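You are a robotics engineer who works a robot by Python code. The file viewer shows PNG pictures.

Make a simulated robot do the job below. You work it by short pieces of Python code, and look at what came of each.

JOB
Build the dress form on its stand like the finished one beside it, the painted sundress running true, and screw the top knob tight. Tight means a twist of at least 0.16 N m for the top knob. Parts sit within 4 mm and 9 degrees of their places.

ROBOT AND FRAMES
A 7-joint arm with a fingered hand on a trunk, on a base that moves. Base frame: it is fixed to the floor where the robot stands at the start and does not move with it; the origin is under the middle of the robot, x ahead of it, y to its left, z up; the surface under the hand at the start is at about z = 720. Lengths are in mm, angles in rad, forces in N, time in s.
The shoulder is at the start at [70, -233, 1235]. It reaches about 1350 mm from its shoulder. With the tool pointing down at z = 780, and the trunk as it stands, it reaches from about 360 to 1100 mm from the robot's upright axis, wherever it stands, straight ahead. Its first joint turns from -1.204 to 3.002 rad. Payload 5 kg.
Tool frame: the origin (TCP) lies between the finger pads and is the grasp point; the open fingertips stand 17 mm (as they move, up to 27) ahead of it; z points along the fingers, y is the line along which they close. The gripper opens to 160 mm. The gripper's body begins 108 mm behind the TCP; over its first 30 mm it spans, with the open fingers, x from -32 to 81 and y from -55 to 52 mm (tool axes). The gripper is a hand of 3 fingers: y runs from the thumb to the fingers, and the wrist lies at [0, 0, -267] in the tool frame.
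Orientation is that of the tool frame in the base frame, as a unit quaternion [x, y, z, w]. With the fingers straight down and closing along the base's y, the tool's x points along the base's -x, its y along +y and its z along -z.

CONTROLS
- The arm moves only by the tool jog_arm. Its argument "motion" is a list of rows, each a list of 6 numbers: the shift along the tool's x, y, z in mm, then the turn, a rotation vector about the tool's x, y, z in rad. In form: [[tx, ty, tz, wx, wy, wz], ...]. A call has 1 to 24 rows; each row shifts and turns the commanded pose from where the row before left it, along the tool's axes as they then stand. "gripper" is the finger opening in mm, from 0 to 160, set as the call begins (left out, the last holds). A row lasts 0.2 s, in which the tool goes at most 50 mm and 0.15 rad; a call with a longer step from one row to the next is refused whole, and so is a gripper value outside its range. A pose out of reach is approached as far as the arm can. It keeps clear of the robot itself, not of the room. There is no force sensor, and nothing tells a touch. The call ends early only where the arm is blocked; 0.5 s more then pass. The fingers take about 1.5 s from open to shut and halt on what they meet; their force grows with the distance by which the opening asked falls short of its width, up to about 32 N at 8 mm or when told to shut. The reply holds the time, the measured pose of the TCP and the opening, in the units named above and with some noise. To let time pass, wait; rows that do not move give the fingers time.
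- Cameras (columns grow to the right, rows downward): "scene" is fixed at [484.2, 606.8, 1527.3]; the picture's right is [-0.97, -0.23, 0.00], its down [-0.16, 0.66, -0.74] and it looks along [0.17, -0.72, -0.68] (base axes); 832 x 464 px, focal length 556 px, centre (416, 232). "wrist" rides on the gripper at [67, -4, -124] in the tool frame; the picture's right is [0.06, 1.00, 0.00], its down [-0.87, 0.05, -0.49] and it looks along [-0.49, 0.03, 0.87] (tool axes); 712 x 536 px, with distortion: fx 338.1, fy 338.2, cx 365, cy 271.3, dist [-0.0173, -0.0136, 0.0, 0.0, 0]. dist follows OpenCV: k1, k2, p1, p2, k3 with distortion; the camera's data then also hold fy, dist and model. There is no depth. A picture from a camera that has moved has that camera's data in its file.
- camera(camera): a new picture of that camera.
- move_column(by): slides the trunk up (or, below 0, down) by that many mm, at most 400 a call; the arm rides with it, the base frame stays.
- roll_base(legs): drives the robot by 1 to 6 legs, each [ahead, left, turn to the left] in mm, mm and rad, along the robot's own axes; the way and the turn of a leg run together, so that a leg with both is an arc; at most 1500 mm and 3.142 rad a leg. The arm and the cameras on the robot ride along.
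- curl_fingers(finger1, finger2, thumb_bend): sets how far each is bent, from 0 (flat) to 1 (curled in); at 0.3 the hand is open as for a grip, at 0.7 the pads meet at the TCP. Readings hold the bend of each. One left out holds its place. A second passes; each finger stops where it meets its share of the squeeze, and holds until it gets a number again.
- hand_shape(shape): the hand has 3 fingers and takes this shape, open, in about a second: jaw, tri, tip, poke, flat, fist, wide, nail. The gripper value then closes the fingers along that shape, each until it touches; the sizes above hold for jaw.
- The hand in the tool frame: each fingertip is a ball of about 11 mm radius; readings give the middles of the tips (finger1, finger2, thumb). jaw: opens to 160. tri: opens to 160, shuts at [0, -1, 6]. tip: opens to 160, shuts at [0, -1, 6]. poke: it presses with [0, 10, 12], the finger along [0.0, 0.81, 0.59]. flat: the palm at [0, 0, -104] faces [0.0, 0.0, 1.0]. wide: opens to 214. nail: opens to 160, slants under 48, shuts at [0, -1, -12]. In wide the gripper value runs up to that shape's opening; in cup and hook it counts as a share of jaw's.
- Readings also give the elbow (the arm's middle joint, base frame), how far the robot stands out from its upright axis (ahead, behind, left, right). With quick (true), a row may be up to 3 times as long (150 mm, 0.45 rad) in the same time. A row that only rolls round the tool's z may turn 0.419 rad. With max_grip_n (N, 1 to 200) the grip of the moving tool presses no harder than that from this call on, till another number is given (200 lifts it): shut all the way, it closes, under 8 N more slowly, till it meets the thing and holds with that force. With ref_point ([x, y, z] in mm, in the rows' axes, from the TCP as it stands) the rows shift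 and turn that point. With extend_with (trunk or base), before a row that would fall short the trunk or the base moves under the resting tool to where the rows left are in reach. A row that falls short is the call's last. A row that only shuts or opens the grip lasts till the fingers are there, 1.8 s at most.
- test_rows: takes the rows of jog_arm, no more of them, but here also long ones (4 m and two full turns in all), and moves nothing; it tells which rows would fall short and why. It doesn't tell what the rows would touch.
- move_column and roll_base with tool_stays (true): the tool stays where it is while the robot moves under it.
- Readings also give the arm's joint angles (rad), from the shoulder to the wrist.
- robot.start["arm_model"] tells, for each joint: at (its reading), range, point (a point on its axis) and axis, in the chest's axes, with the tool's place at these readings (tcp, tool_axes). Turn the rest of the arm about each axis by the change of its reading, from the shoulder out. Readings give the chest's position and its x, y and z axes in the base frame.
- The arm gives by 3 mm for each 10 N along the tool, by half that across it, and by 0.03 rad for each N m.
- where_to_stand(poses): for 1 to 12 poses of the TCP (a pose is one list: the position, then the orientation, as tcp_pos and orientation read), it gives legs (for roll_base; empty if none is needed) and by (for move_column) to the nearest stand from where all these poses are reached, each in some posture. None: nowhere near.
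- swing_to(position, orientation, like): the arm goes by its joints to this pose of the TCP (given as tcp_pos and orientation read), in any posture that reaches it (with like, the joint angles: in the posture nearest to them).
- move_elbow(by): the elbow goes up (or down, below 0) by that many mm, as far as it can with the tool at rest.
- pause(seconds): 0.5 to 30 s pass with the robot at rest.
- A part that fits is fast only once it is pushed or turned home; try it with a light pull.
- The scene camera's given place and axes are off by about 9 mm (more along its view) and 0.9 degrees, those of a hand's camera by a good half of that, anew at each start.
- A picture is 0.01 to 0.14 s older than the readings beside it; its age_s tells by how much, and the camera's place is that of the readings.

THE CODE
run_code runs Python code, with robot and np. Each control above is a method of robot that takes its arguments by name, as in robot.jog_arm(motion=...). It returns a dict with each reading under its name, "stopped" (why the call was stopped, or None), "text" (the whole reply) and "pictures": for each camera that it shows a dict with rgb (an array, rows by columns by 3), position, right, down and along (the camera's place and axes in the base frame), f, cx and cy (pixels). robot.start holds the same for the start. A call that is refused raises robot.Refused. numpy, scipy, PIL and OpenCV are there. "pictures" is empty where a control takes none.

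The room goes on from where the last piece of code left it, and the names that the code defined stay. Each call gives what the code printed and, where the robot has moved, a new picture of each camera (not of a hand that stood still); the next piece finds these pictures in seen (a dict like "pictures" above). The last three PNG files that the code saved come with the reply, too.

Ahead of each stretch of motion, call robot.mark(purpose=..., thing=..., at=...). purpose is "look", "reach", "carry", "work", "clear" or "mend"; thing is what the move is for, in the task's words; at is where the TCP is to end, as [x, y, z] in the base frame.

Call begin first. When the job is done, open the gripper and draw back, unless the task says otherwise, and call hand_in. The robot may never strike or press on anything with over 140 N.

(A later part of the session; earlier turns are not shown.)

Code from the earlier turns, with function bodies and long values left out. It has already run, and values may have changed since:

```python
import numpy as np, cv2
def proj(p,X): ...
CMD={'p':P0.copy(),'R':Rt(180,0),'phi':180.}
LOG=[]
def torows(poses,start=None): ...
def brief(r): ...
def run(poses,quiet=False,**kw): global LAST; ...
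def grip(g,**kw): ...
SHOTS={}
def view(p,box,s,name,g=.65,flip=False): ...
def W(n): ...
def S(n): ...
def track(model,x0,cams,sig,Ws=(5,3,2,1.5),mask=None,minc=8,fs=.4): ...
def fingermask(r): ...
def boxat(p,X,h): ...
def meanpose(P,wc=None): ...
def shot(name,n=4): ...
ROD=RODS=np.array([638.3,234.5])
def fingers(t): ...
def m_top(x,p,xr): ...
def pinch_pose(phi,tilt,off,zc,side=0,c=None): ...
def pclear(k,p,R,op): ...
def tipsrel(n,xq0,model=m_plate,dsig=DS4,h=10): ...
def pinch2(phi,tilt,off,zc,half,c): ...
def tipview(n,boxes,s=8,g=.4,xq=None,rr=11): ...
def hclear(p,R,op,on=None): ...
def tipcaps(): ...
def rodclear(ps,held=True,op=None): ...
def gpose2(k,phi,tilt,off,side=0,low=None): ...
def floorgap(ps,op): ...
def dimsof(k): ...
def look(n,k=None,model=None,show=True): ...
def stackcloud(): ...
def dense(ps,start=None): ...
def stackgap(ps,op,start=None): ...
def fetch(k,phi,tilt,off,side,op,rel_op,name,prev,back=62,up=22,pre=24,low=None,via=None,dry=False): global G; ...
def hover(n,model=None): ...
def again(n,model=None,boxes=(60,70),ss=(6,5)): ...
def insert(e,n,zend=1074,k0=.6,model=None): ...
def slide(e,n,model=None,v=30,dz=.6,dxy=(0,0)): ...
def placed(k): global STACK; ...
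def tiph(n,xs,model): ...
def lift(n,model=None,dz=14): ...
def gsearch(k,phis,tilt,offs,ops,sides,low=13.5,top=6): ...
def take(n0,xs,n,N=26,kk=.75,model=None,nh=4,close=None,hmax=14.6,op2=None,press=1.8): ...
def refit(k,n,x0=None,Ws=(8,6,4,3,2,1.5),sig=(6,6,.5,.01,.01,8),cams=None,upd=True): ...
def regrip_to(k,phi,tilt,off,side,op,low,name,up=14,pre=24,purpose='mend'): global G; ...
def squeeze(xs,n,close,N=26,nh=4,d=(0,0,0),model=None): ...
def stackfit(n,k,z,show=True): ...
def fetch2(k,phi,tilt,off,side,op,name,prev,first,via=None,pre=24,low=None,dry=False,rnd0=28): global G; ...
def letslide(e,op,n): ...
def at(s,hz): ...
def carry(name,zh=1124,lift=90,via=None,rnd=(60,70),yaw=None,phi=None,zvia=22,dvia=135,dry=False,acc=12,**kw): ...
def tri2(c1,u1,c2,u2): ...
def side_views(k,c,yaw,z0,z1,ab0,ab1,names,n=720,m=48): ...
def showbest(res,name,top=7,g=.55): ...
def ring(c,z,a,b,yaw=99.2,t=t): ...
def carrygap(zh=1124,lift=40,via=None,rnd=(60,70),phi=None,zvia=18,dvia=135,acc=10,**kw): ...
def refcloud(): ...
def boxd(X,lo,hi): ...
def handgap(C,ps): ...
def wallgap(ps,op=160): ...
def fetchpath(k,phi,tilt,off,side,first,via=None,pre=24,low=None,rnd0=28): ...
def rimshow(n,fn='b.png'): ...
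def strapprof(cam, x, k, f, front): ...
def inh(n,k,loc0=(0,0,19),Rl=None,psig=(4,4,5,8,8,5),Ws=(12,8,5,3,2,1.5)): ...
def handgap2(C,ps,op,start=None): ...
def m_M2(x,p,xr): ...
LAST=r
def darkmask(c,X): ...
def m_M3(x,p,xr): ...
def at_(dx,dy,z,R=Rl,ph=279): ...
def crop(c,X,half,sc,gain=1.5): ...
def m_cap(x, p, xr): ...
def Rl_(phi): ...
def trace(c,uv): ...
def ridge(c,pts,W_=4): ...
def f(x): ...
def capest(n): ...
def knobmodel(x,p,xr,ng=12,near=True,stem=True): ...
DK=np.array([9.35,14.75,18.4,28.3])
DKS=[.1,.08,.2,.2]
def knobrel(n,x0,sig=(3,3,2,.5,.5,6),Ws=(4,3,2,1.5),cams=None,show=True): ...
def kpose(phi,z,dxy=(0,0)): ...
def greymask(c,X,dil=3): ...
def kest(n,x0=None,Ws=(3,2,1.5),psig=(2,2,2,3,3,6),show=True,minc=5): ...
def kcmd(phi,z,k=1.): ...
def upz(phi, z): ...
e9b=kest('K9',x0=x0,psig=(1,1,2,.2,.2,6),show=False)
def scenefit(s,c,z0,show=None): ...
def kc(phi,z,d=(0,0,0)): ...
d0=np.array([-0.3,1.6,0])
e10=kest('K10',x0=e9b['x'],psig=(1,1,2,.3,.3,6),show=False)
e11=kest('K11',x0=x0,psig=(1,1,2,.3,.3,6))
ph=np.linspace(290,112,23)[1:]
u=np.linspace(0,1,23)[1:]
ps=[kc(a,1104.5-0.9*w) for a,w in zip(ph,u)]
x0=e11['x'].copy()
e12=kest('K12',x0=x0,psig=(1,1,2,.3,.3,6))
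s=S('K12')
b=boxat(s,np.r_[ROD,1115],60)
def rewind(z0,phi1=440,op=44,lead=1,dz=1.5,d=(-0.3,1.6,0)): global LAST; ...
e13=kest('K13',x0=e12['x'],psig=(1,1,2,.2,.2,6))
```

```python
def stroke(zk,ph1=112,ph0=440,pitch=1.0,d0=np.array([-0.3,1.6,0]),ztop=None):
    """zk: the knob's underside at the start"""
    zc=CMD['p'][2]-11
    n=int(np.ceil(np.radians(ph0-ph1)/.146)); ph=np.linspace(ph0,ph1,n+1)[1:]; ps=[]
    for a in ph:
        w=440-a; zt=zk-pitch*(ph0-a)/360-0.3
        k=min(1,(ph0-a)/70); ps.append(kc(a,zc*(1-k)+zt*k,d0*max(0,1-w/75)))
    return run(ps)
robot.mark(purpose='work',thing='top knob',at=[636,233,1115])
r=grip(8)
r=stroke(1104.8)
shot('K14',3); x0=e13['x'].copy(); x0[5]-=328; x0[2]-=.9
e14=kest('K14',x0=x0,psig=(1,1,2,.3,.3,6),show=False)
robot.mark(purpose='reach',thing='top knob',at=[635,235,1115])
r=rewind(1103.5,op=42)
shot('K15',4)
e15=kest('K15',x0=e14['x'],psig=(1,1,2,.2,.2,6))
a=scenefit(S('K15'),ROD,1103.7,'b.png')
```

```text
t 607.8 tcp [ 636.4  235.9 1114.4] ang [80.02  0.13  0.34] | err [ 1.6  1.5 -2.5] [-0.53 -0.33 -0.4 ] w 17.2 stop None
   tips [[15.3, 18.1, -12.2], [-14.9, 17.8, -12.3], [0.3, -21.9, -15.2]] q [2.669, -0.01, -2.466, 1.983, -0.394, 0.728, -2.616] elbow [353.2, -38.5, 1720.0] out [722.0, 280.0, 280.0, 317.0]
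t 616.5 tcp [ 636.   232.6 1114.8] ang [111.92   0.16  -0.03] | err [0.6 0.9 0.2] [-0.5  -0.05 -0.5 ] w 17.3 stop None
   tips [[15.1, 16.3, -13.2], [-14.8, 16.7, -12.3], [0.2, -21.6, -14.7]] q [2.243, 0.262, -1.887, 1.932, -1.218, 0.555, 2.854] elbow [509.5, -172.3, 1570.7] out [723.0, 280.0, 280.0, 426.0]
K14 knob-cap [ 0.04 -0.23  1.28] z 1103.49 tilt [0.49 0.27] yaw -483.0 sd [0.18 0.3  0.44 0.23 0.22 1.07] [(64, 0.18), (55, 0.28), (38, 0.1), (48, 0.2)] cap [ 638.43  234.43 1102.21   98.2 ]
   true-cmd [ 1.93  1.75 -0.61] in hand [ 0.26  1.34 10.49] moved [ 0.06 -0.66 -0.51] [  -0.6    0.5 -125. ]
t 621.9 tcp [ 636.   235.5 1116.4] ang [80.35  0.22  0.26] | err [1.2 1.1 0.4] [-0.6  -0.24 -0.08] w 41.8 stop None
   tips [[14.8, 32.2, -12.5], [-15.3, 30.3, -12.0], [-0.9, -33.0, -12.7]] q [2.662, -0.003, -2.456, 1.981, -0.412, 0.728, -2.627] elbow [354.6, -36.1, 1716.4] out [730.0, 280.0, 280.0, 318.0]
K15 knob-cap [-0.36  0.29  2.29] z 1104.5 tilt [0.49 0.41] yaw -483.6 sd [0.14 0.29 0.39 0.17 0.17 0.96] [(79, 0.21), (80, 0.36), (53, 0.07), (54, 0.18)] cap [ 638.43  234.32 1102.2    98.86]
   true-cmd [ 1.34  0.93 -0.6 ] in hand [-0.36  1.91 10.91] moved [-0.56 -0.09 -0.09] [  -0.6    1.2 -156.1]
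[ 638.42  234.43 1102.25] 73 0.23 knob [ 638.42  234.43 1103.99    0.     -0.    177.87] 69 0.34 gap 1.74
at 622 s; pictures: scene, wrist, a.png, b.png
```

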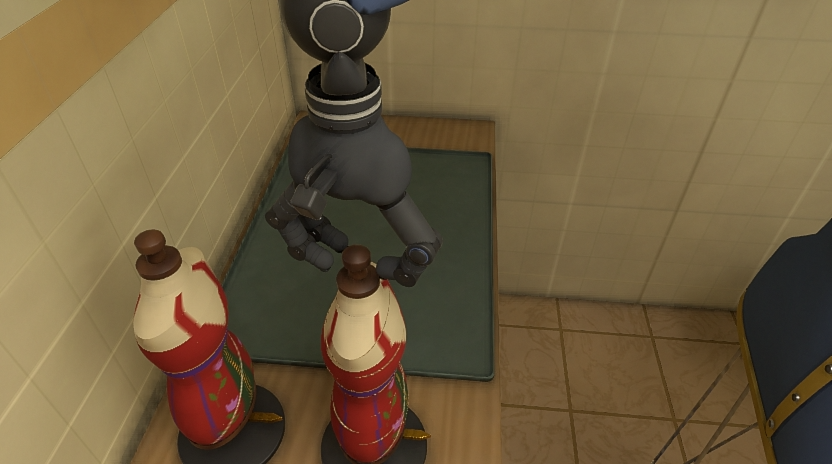

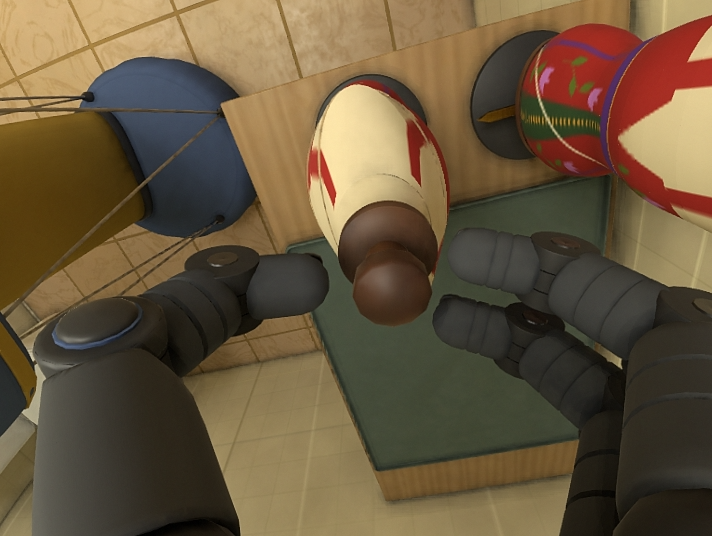

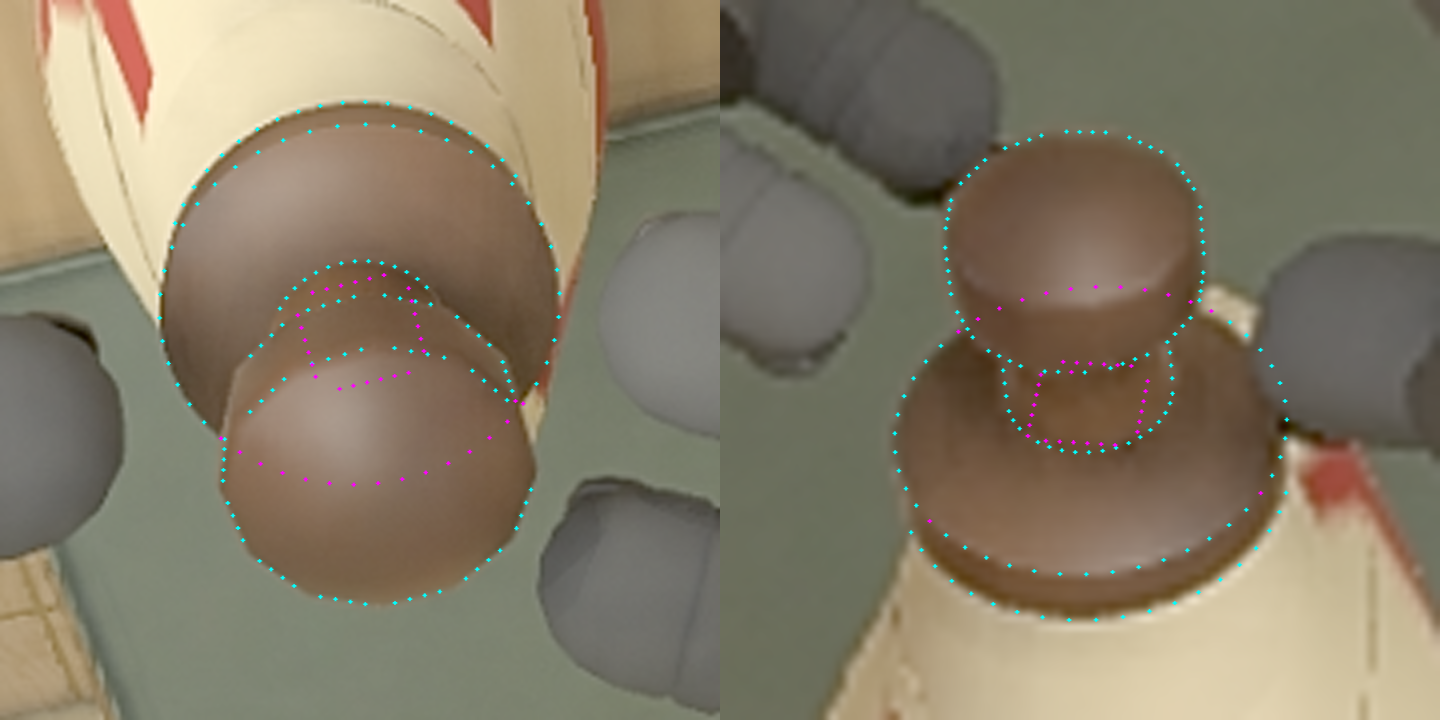

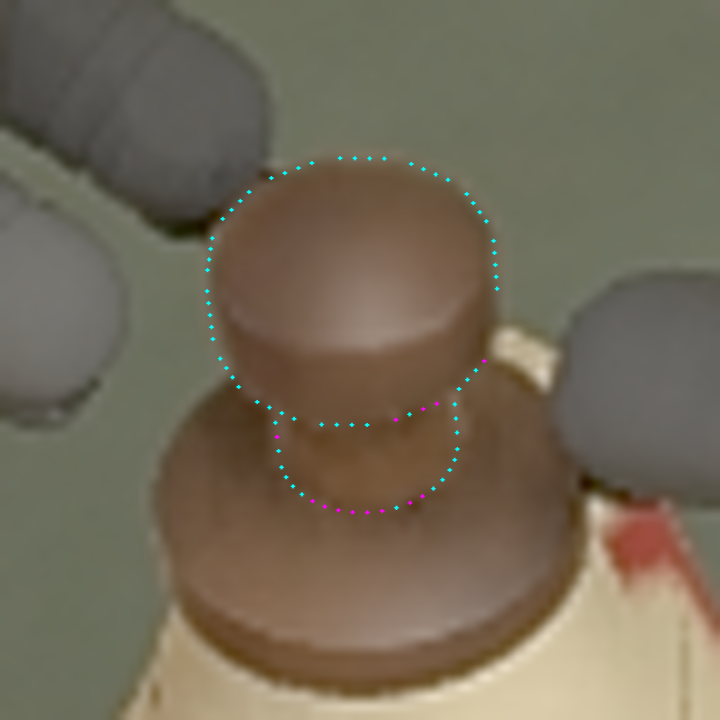

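```python
def ptr(rgb):
    a=rgb[420:452,405:445].astype(float); R_,G_,B_=a[...,0],a[...,1],a[...,2]
    w=np.clip((G_-B_)/(G_+B_+10)-.42,0,None)*(G_>.5*R_)*(G_>60); yy,xx=np.mgrid[420:452,405:445]; w=w*(xx>=412)
    return np.array([(w*xx).sum(),(w*yy).sum()])/w.sum()
for n in ['K7','K8','K9','K11','K12','K13','K14','K15']: print(n,ptr(S(n)['rgb']).round(2))
view(S('K15'),(310,330,470,464),6,'a.png')
# px per degree of the pointer's tip
s=S('K15')
for an in (0,5):
    f=np.radians(189.2+an); print(proj(s,np.array([[ROD[0]+62*np.cos(f),ROD[1]+62*np.sin(f),765]])))
```

```text
K7 [419.34 434.01]
K8 [419.26 434.03]
K9 [419.07 434.03]
K11 [419.2  433.99]
K12 [419.2  434.03]
K13 [419.01 434.02]
K14 [419.47 434.1 ]
K15 [418.96 433.96]
[[415.005 435.428]]
[[415.114 431.936]]
at 622 s; pictures: a.png
```

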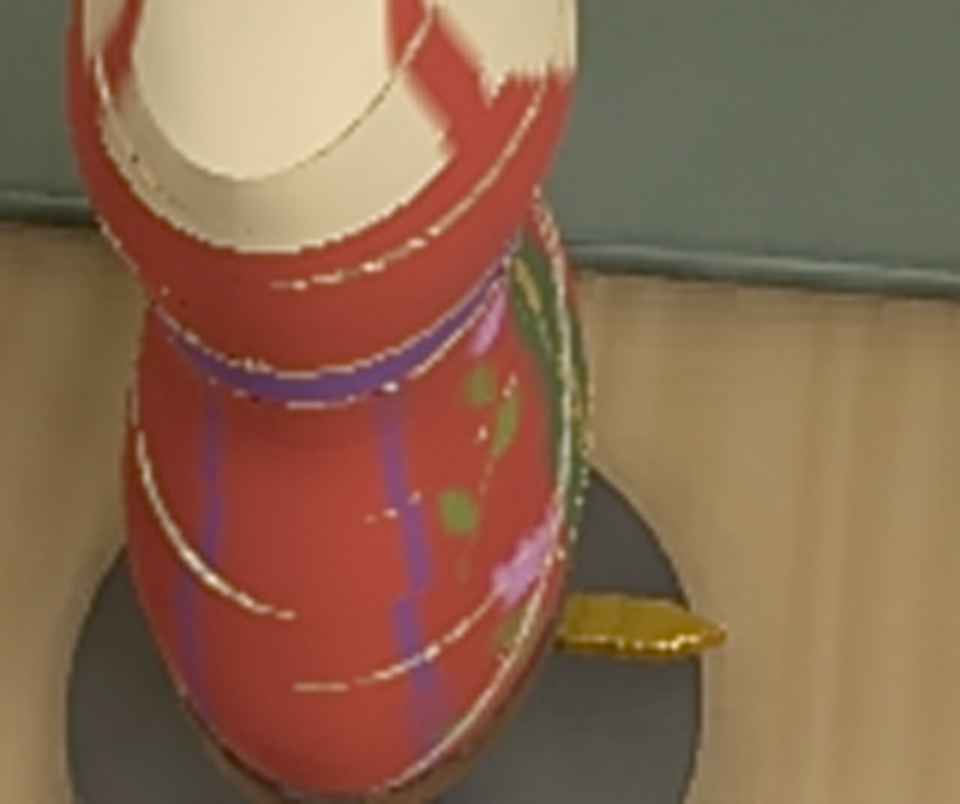

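```python
def moved(r):
    return ptr(r['pictures']['scene']['rgb'])[1]-434.02 if 'scene' in r['pictures'] else ptr(robot.camera(camera='scene')['pictures']['scene']['rgb'])[1]-434.02
robot.mark(purpose='work',thing='top knob',at=[636,233,1114])
r=grip(8,max_grip_n=12)
r=stroke(1103.9,ph1=280); m=moved(r); print('pointer',m)
if abs(m)<.6:
    shot('K16',3); x0=e15['x'].copy(); x0[5]-=160; x0[2]-=.45
    e16=kest('K16',x0=x0,psig=(1,1,2,.3,.3,8),show=False)
    r=stroke(1103.45,ph0=280,ph1=112); m=moved(r); print('pointer',m)
    shot('K17',3); x0=e16['x'].copy(); x0[5]-=168; x0[2]-=.45
    e17=kest('K17',x0=x0,psig=(1,1,2,.3,.3,8))
```

```text
t 623.0 tcp [ 636.5  235.5 1115.1] ang [80.18  0.15  0.18] | err [ 1.7  1.1 -0.9] [-0.52 -0.16 -0.24] w 21.2 stop None
   tips [[15.4, 19.2, -13.4], [-15.0, 18.9, -12.0], [1.1, -23.0, -14.6]] q [2.66, -0.003, -2.457, 1.981, -0.412, 0.728, -2.627] elbow [356.6, -36.8, 1719.1] out [724.0, 280.0, 280.0, 318.0]
t 627.4 tcp [ 639.3  235.2 1114. ] ang [280.3   -0.07   0.09] | err [ 0.2  2.  -0.2] [-0.43  0.06 -0.12] w 17.8 stop None
   tips [[15.3, 18.6, -11.7], [-15.6, 18.2, -12.1], [0.1, -22.8, -13.9]] q [2.311, 0.236, -1.979, 1.932, -1.112, 0.595, -0.068] elbow [486.8, -160.5, 1598.5] out [729.0, 280.0, 280.0, 417.0]
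pointer 0.02725078770242817
K16 knob-cap [-0.36  0.03  1.71] z 1103.89 tilt [0.17 0.02] yaw -639.4 sd [0.15 0.23 0.28 0.23 0.23 1.07] [(68, 0.2), (60, 0.23), (38, 0.07), (45, 0.17)] cap [ 638.48  234.32 1102.18   97.05]
   true-cmd [-0.61  1.93 -0.43] in hand [0.72 0.45 9.83] moved [ 0.52 -1.55 -1.17] [   0.1    0.4 -160.3]
t 632.0 tcp [ 636.8  233.4 1113.6] ang [112.27   0.06  -0.1 ] | err [ 1.4  1.7 -0.1] [-0.44  0.05 -0.15] w 17.5 stop None
   tips [[15.3, 18.6, -11.7], [-15.6, 18.2, -12.1], [0.1, -22.8, -13.9]] q [2.244, 0.262, -1.887, 1.932, -1.216, 0.555, 2.85] elbow [509.8, -175.3, 1569.9] out [723.0, 280.0, 280.0, 427.0]
pointer 0.059852656288910566
K17 knob-cap [-0.16  0.13  1.18] z 1103.31 tilt [0.31 0.27] yaw -809.3 sd [0.17 0.29 0.38 0.23 0.22 1.02] [(73, 0.27), (61, 0.18), (38, 0.11), (47, 0.17)] cap [ 638.49  234.35 1102.12  102.63]
   true-cmd [2.3  1.51 0.23] in hand [ 0.91  1.08 10.61] moved [ 0.71 -0.92 -0.39] [  -0.5    0.4 -158.5]
at 632 s; pictures: scene, wrist, a.png
```

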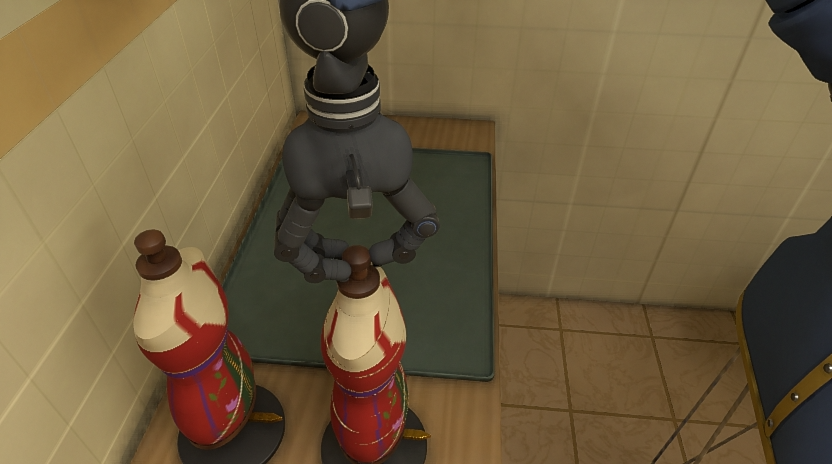

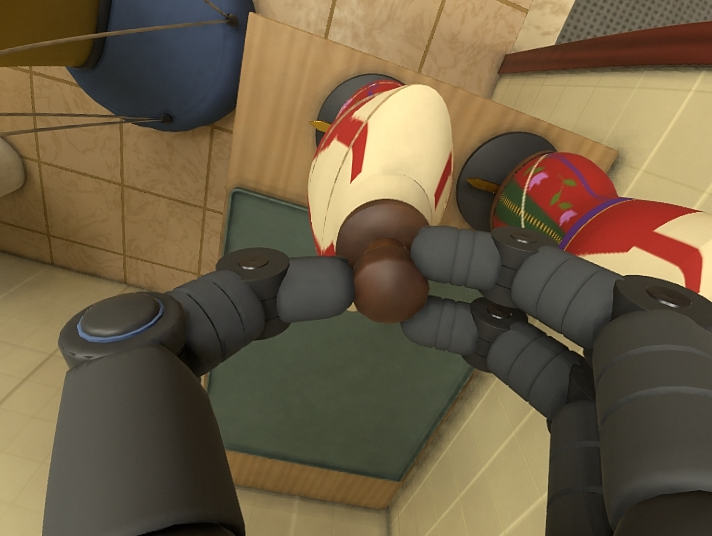

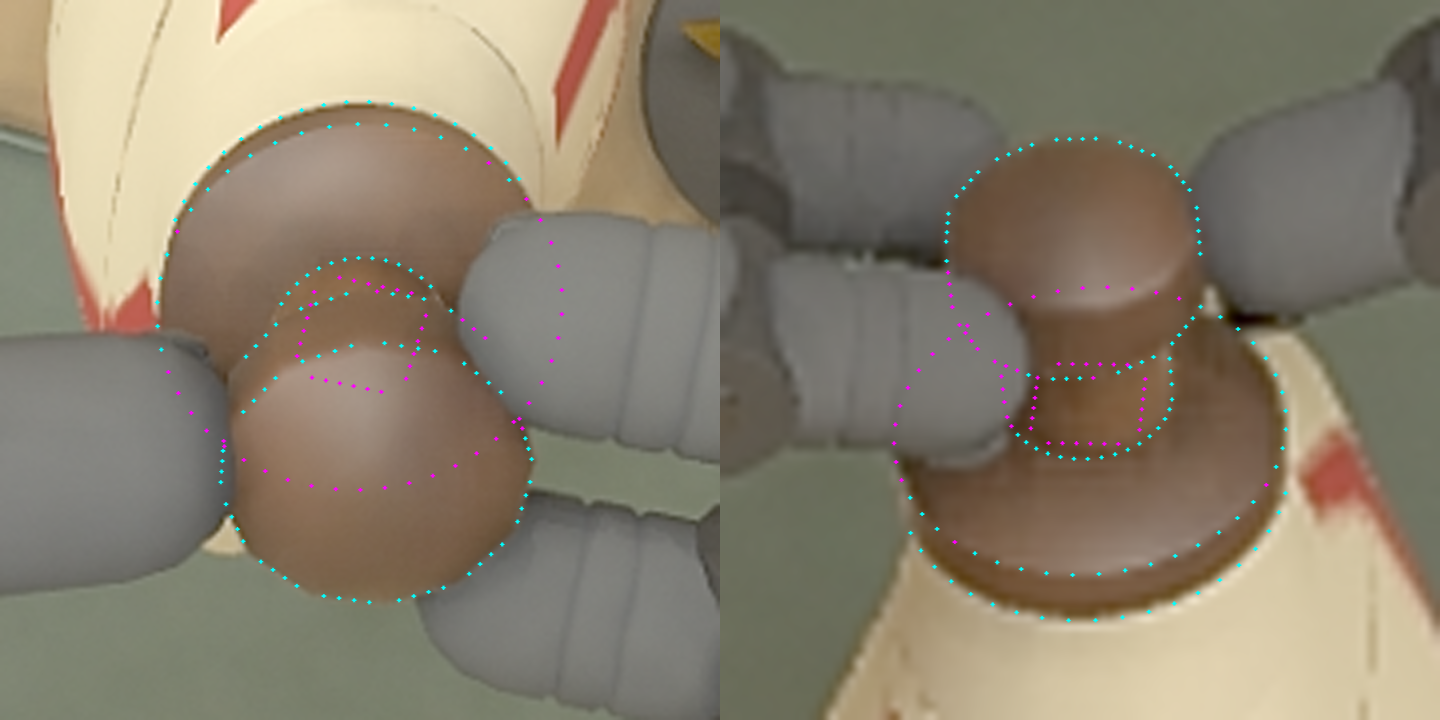

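```python
robot.mark(purpose='reach',thing='top knob',at=[635,235,1114])
r=rewind(1102.7,op=42)
shot('K18',4)
e18=kest('K18',x0=e17['x'],psig=(1,1,2,.2,.2,6))
a=scenefit(S('K18'),ROD,1103,'b.png')
b=scenefit(S('K18'),(858,261),1102)
print(ptr(S('K18')['rgb']))
```

```text
t 637.1 tcp [ 635.4  234.7 1116.2] ang [80.02  0.09 -0.07] | err [0.6 0.3 1. ] [-0.42  0.07 -0.4 ] w 42.3 stop None
   tips [[15.4, 31.7, -12.1], [-15.2, 32.3, -11.9], [0.0, -33.0, -12.6]] q [2.656, 0.005, -2.45, 1.979, -0.422, 0.731, -2.628] elbow [356.0, -40.7, 1717.9] out [731.0, 280.0, 280.0, 319.0]
K18 knob-cap [-0.38  0.36  1.6 ] z 1103.82 tilt [0.33 0.38] yaw -808.2 sd [0.13 0.28 0.37 0.17 0.17 0.9 ] [(80, 0.18), (77, 0.24), (51, 0.07), (54, 0.16)] cap [ 638.45  234.37 1102.22   96.74]
   true-cmd [ 1.3  -0.55  0.04] in hand [ 1.2   1.74 11.42] moved [ 1.   -0.26  0.42] [  0.5  -0.6 168.3]
[ 638.5   234.4  1102.25] 73 0.24 knob [ 638.5   234.4  1103.12    0.     -0.    161.96] 74 0.22 gap 0.87
[ 857.96  261.   1102.25] 72 0.2 knob [ 857.96  261.   1101.62    0.      0.    158.67] 70 0.16 gap -0.63
[419.169 433.933]
at 637 s; pictures: scene, wrist, a.png, b.png
```

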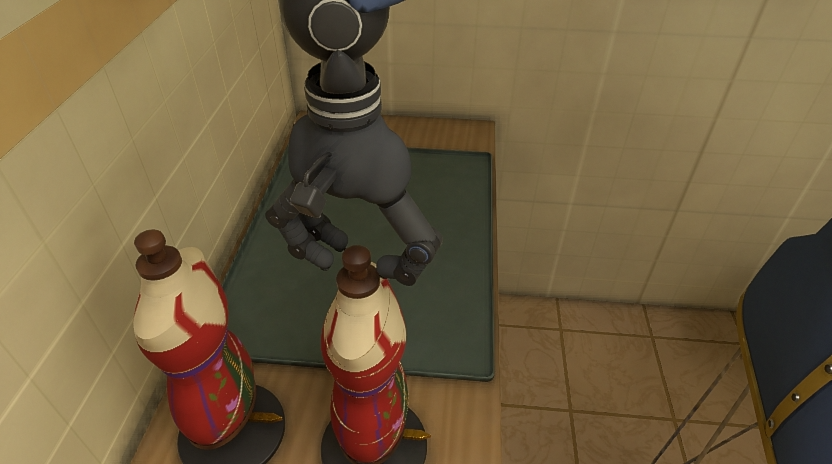

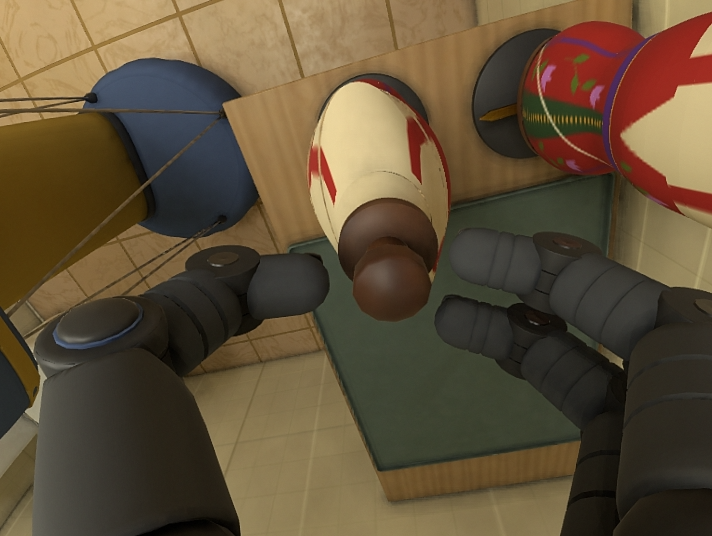

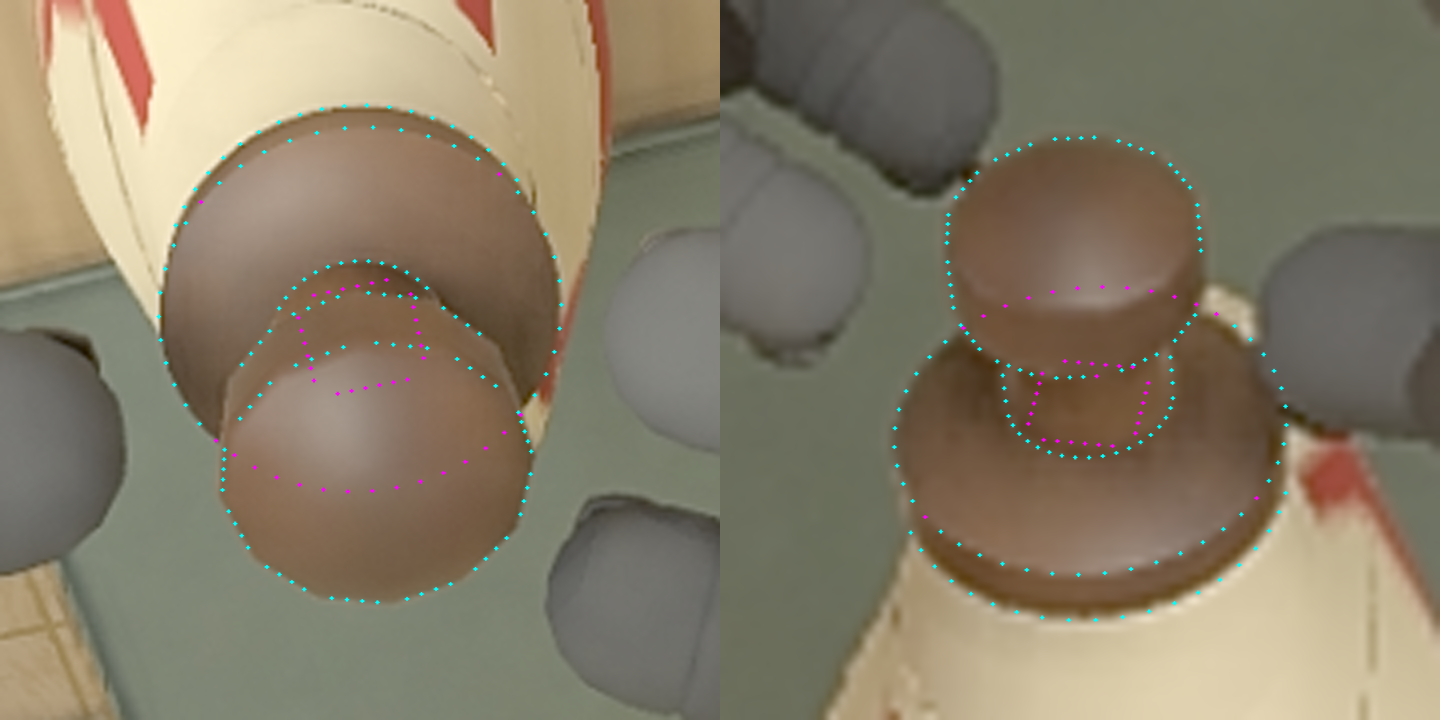

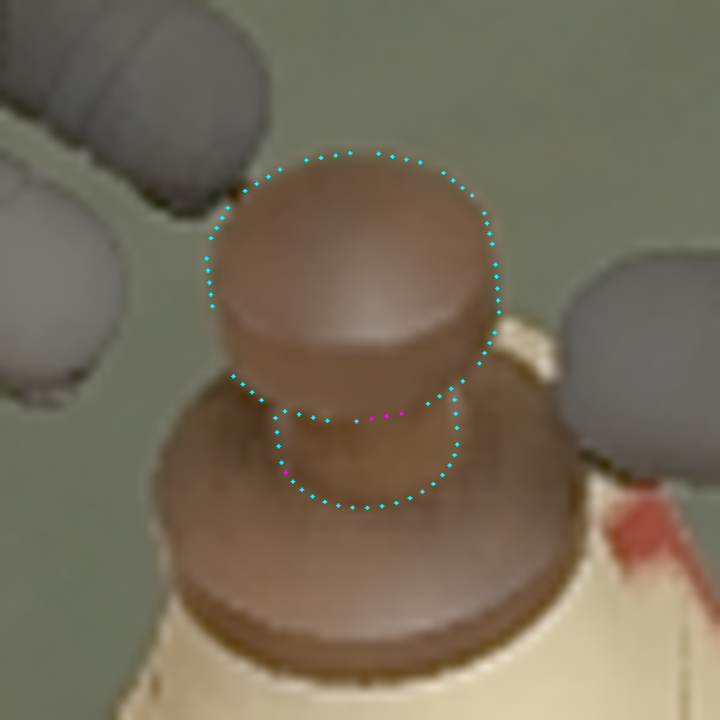

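```python
robot.mark(purpose='work',thing='top knob',at=[636,233,1113])
r=grip(8,max_grip_n=9)
zk=1103.0; ep_=e18; prev=440
for i,p1 in enumerate((300,205,112)):
    r=stroke(zk,ph0=prev,ph1=p1); m=moved(r); print('pointer',round(m,2))
    zk-=.9*(prev-p1)/360
    if p1!=205:
        nm='K19_%d'%i; shot(nm,3); x0=ep_['x'].copy(); x0[5]-=(440-p1 if i==0 else 300-p1); x0[2]=zk+.3
        ep_=kest(nm,x0=x0,psig=(1,1,2,.3,.3,8),show=(i==2))
    prev=p1
    if abs(m)>.6: break
e19=ep_
```

```text
t 638.4 tcp [ 636.5  235.  1114.2] ang [79.86  0.18 -0.15] | err [ 1.7  0.6 -1. ] [-0.49  0.16 -0.56] w 22.1 stop None
   tips [[14.7, 19.9, -12.1], [-15.3, 18.5, -11.7], [0.3, -24.1, -15.7]] q [2.655, 0.005, -2.45, 1.979, -0.422, 0.731, -2.627] elbow [358.9, -44.6, 1716.5] out [724.0, 280.0, 280.0, 319.0]
t 642.2 tcp [ 638.2  234.7 1114.8] ang [300.35  -0.1   -0.06] | err [-0.6  0.9  1.5] [-0.4  -0.12 -0.07] w 18.4 stop None
   tips [[15.7, 17.5, -12.4], [-14.5, 16.2, -12.9], [-0.9, -23.2, -15.1]] q [2.361, 0.216, -2.044, 1.941, -1.026, 0.616, -0.391] elbow [473.0, -148.4, 1618.1] out [723.0, 280.0, 280.0, 410.0]
pointer -0.03
K19_0 knob-cap [-0.35  0.1   0.89] z 1103.07 tilt [0.33 0.1 ] yaw -944.9 sd [0.14 0.23 0.28 0.22 0.23 0.96] [(69, 0.15), (59, 0.18), (39, 0.09), (44, 0.14)] cap [ 638.44  234.25 1102.18   97.6 ]
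   true-cmd [-0.75  1.7   0.55] in hand [ 1.06  0.53 10.79] moved [ 0.86 -1.47 -0.21] [ -0.4  -0.2 165.3]
t 644.9 tcp [ 636.8  232.6 1114.7] ang [205.07   0.     0.  ] | err [-1.4  1.7  1.6] [-0.34 -0.02 -0.35] w 18.5 stop None
   tips [[14.9, 17.8, -11.9], [-15.2, 18.7, -12.4], [-0.2, -22.4, -15.3]] q [2.244, 0.265, -1.888, 1.93, -1.216, 0.557, 1.223] elbow [508.6, -177.9, 1567.6] out [693.0, 280.0, 280.0, 428.0]
pointer -0.09
t 647.6 tcp [ 636.6  235.  1114.5] ang [112.33   0.41   0.  ] | err [1.2 3.3 1.6] [-0.72 -0.18 -0.09] w 18.4 stop None
   tips [[14.9, 17.9, -11.8], [-15.2, 18.7, -12.4], [-0.2, -22.4, -15.3]] q [2.222, 0.267, -1.857, 1.929, -1.253, 0.543, 2.84] elbow [516.5, -173.2, 1560.8] out [724.0, 280.0, 280.0, 427.0]
pointer -0.12
K19_2 knob-cap [-0.44  0.31  0.55] z 1102.74 tilt [0.35 0.45] yaw -1125.0 sd [0.16 0.29 0.39 0.23 0.22 1.06] [(75, 0.25), (65, 0.19), (38, 0.08), (47, 0.19)] cap [ 638.59  234.17 1102.19   98.1 ]
   true-cmd [1.62 2.14 1.22] in hand [ 0.17  1.27 11.33] moved [-0.03 -0.73  0.33] [  1.1  -0.5 157.4]
at 648 s; pictures: scene, wrist, a.png
```

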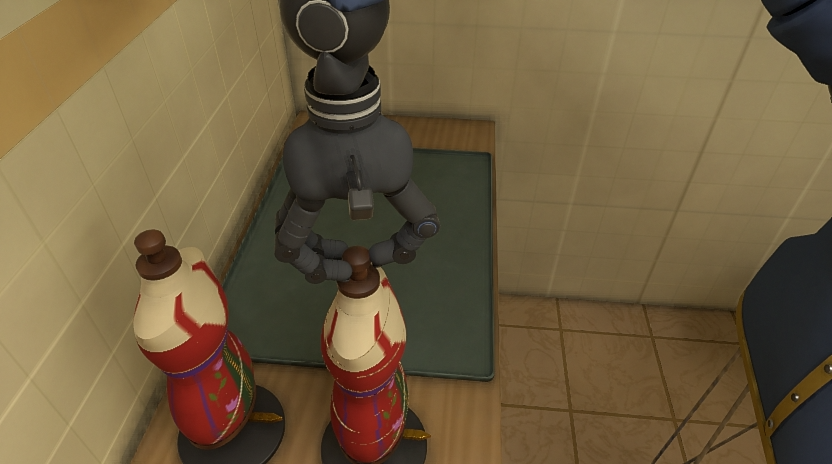

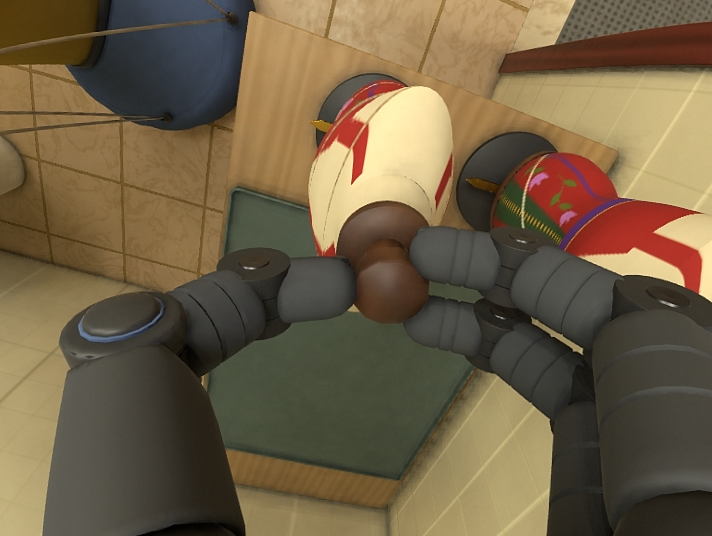

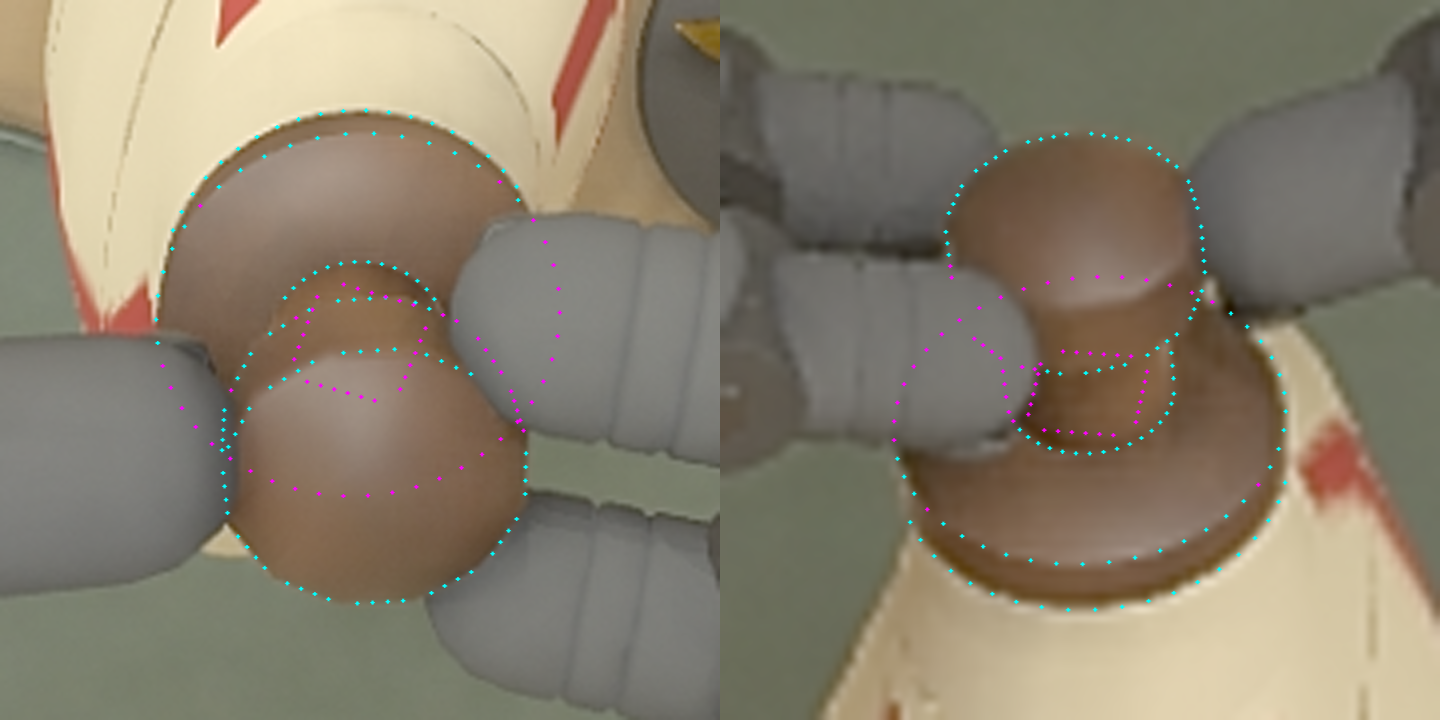

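```python
robot.mark(purpose='reach',thing='top knob',at=[635,235,1113])
r=rewind(1101.8,op=42,dz=1.2)
shot('K20',4)
e20=kest('K20',x0=e19['x'],psig=(1,1,2,.2,.2,6))
a=scenefit(S('K20'),ROD,1102.3,'b.png')
print(ptr(S('K20')['rgb']))
```

```text
t 652.7 tcp [ 635.8  234.7 1114.2] ang [80.02  0.15  0.18] | err [1.  0.3 0.2] [-0.52 -0.16 -0.4 ] w 40.8 stop None
   tips [[14.3, 31.9, -11.7], [-15.5, 31.1, -11.2], [0.1, -32.9, -13.1]] q [2.634, 0.026, -2.414, 1.981, -0.483, 0.716, -2.648] elbow [369.2, -54.8, 1712.1] out [730.0, 280.0, 280.0, 321.0]
K20 knob-cap [-0.48  0.61  1.17] z 1103.42 tilt [0.23 0.52] yaw -1125.5 sd [0.13 0.28 0.36 0.17 0.16 0.93] [(88, 0.21), (77, 0.21), (51, 0.08), (54, 0.14)] cap [ 638.43  234.34 1102.25   97.01]
   true-cmd [ 0.71 -0.27 -0.27] in hand [ 1.22  2.16 10.32] moved [ 1.02  0.16 -0.68] [  0.7  -0.8 125.6]
[ 638.45  234.36 1102.25] 71 0.22 knob [ 638.45  234.36 1102.38    0.      0.    158.86] 75 0.27 gap 0.13
[419.141 433.792]
at 653 s; pictures: scene, wrist, a.png, b.png
```

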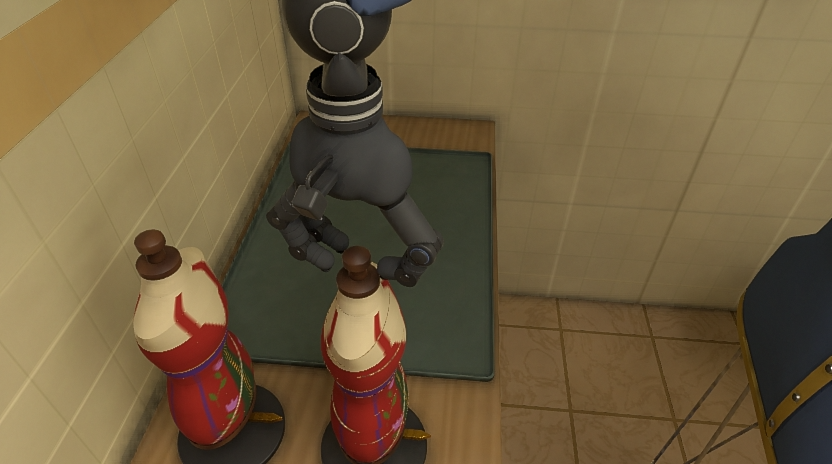

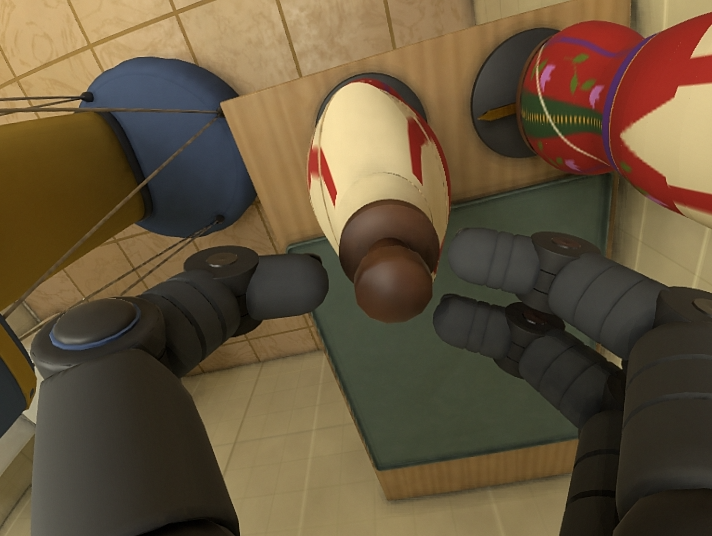

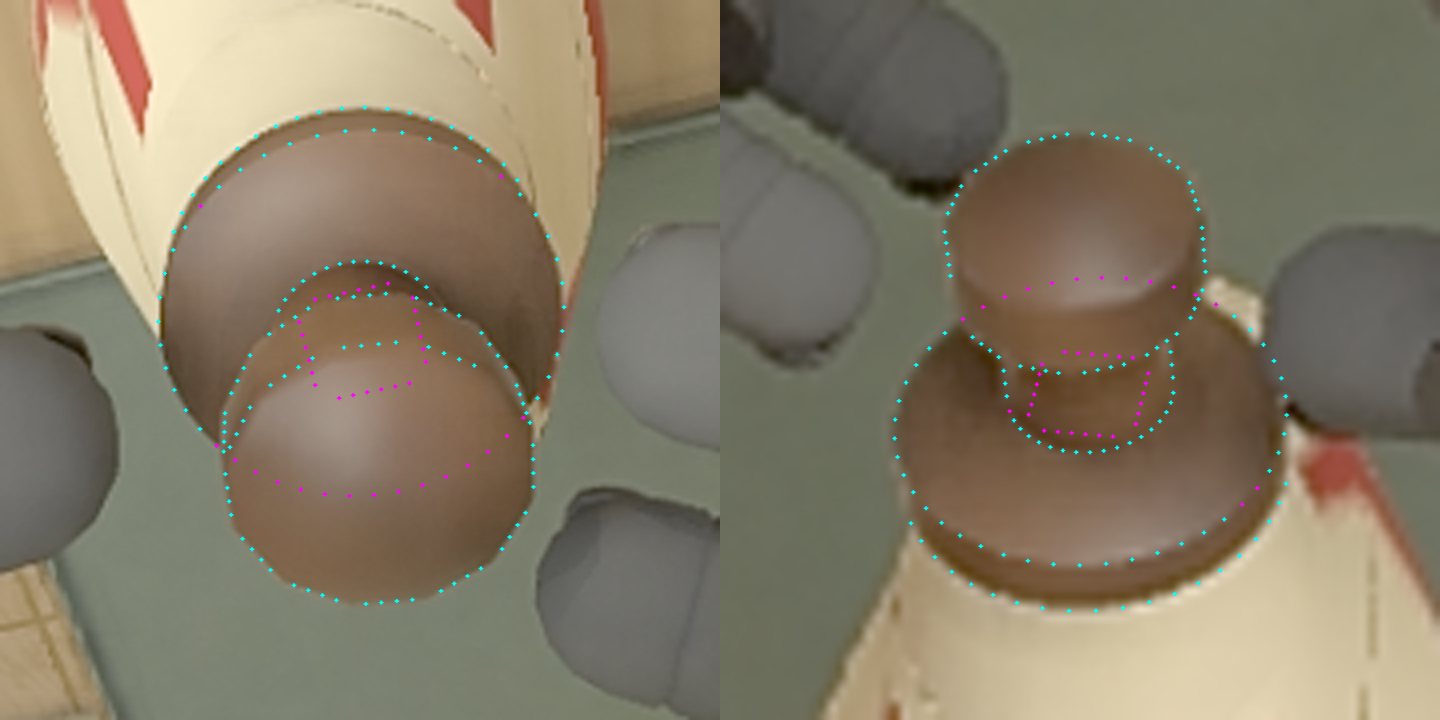

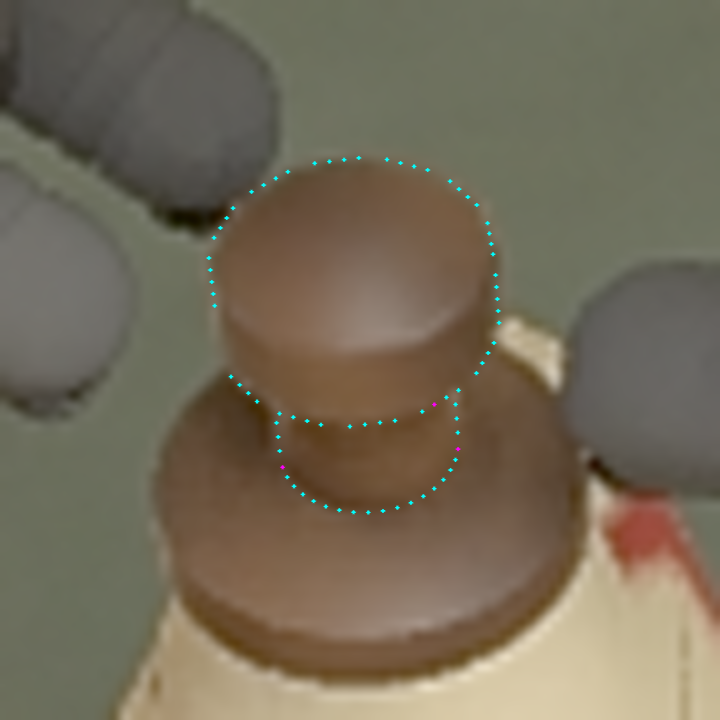

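```python
def kyaw(nm,zk):
    """knob's yaw (mod 30) in the base frame from the hand camera, tried from several starts"""
    P=SHOTS[nm][0]; c=W(nm); best=[]
    p_,R_=meanpose(P); fmk=fingermask(P['r'])
    for y0 in (0,10,20):
        x0=np.r_[638.2,234.6,zk,0,0,y0,DK]
        x,inf=track(knobmodel,x0,[c],np.r_[2,2,1,.2,.2,8,np.array(DKS)*0+1e-3],Ws=(4,3,2,1.5),mask=fmk)
        best.append((round(float(x[5]%30),1),inf['n'],inf['med']))
    best.sort(key=lambda b:b[2]); return best
for nm in ('K18','K19_0','K19_2','K20'): print(nm,kyaw(nm,1103.3))
print(-808.2%30,-944.9%30,-1125%30,-1125.5%30)
```

```text
K18 [(1.5, 69, 0.18), (2.2, 73, 0.18), (1.9, 72, 0.21)]
K19_0 [(16.5, 58, 0.19), (16.7, 58, 0.19), (16.3, 58, 0.23)]
K19_2 [(14.2, 63, 0.23), (13.9, 60, 0.24), (14.7, 61, 0.27)]
K20 [(14.8, 87, 0.2), (14.9, 87, 0.21), (0.1, 77, 0.33)]
1.7999999999999545 15.100000000000023 15 14.5
at 653 s; pictures: none, as the robot has not moved
```

```python
robot.mark(purpose='work',thing='top knob',at=[636,233,1112])
r=grip(8,max_grip_n=10)
zk=1102.2; prev=440; yprev=14.8; YAW=[]
for i,p1 in enumerate((365,290,215,140)):
    r=stroke(zk,ph0=prev,ph1=p1); m=moved(r)
    zk-=.9*(prev-p1)/360
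    nm='K21_%d'%i; shot(nm,3); b=kyaw(nm,zk+.8); y=b[0][0]
    lag=(y-(yprev-(prev-p1))+15)%30-15
    print('>>',p1,'pointer',round(m,2),'yaw',b,'lag',round(lag,1)); YAW.append((p1,y))
    prev=p1; yprev=y
    if abs(m)>.7 or abs(lag)>6: break
view(W(nm),(280,180,500,380),4,'b.png')
```

```text
t 654.1 tcp [ 636.9  234.4 1113.7] ang [79.86  0.29  0.35] | err [ 2.1 -0.  -0.3] [-0.69 -0.31 -0.56] w 20.2 stop None
   tips [[15.3, 18.3, -11.6], [-14.2, 18.5, -11.5], [-0.6, -22.7, -15.4]] q [2.632, 0.026, -2.416, 1.981, -0.483, 0.717, -2.648] elbow [367.8, -54.0, 1715.2] out [723.0, 280.0, 280.0, 322.0]
t 656.2 tcp [ 638.8  235.1 1114.4] ang [5.27 0.01 0.23] | err [2.  0.5 1.7] [-0.57 -0.03 -0.15] w 18.5 stop None
   tips [[15.3, 16.7, -12.8], [-14.4, 17.8, -12.7], [-0.2, -22.9, -13.9]] q [2.426, 0.183, -2.128, 1.95, -0.918, 0.646, -1.492] elbow [452.3, -133.0, 1644.4] out [728.0, 280.0, 280.0, 395.0]
>> 365 pointer -0.21 yaw [(11.1, 46, 0.22), (11.0, 48, 0.23), (11.0, 46, 0.24)] lag 11.3
at 656 s; pictures: scene, wrist, b.png
```

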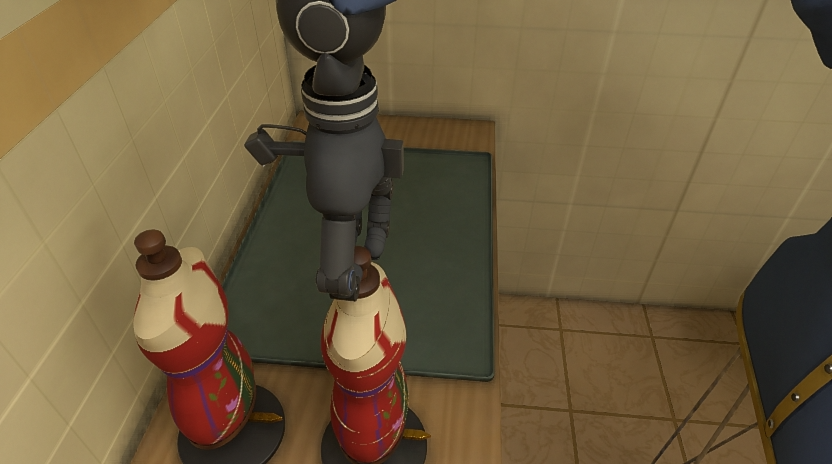

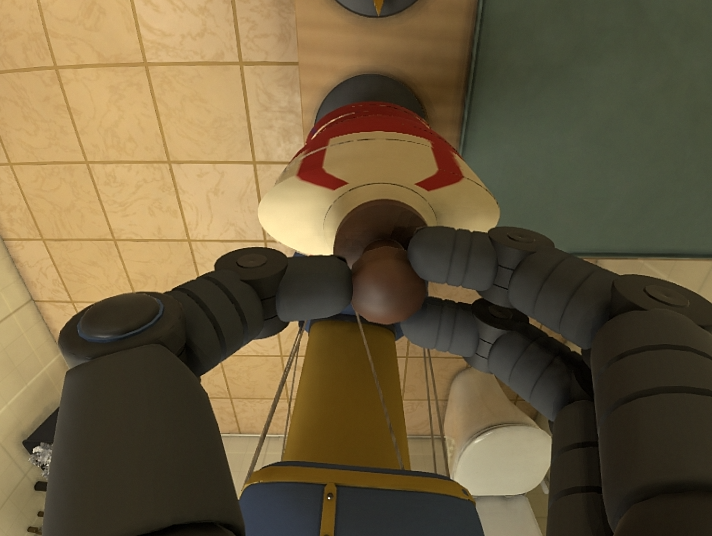

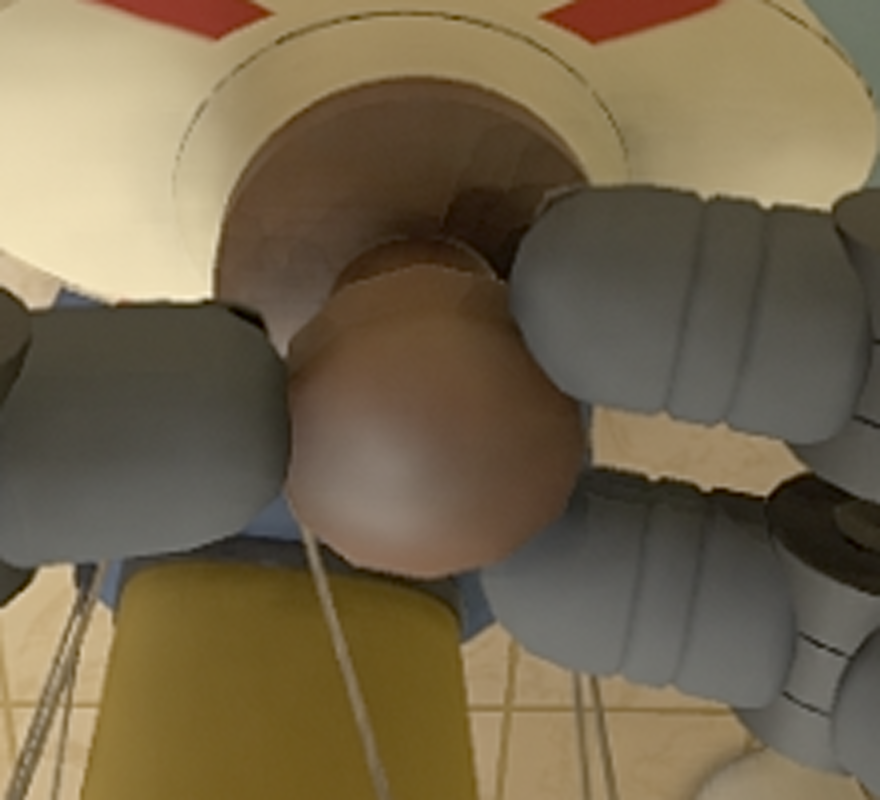

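```python
def step(p1,nm,zk):
    global prev,yprev
    r=stroke(zk,ph0=prev,ph1=p1,pitch=.5); m=moved(r)
    shot(nm,3); b=kyaw(nm,zk+.8); y=b[0][0]
    lag=(y-(yprev-(prev-p1))+15)%30-15
    print('>>',p1,'pointer',round(m,2),'yaw',b,'lag',round(lag,1)); YAW.append((p1,y)); prev=p1; yprev=y
    return lag,m
step(290,'K21_1',1102.0)
x0=e20['x'].copy(); x0[5]=yprev
e21=kest('K21_1',x0=x0,psig=(1,1,2,.2,.2,6))
view(W('K21_1'),(280,180,500,380),4,'b.png')
```

```text
t 658.4 tcp [ 639.6  233.1 1113.8] ang [290.11  -0.09  -0.07] | err [ 0.6 -0.4  1.2] [-0.41 -0.11 -0.31] w 18.4 stop None
   tips [[15.3, 16.7, -12.8], [-15.2, 18.8, -11.6], [-0.2, -23.0, -15.2]] q [2.321, 0.234, -1.99, 1.936, -1.098, 0.595, -0.232] elbow [486.2, -161.1, 1601.3] out [728.0, 280.0, 280.0, 417.0]
>> 290 pointer -0.2 yaw [(10.1, 56, 0.16), (10.3, 56, 0.16), (10.8, 56, 0.19)] lag 14.0
K21_1 knob-cap [-0.54  0.08  0.35] z 1102.64 tilt [0.15 0.38] yaw 9.9 sd [0.14 0.23 0.28 0.17 0.18 1.03] [(64, 0.18), (60, 0.22), (36, 0.07), (47, 0.17)] cap [ 638.45  234.4  1102.3   101.65]
   true-cmd [-0.19  0.46  0.2 ] in hand [-0.74  0.62 10.16] moved [-0.94 -1.38 -0.84] [ -0.1  -0.3 -79.7]
at 658 s; pictures: scene, wrist, a.png, b.png
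```

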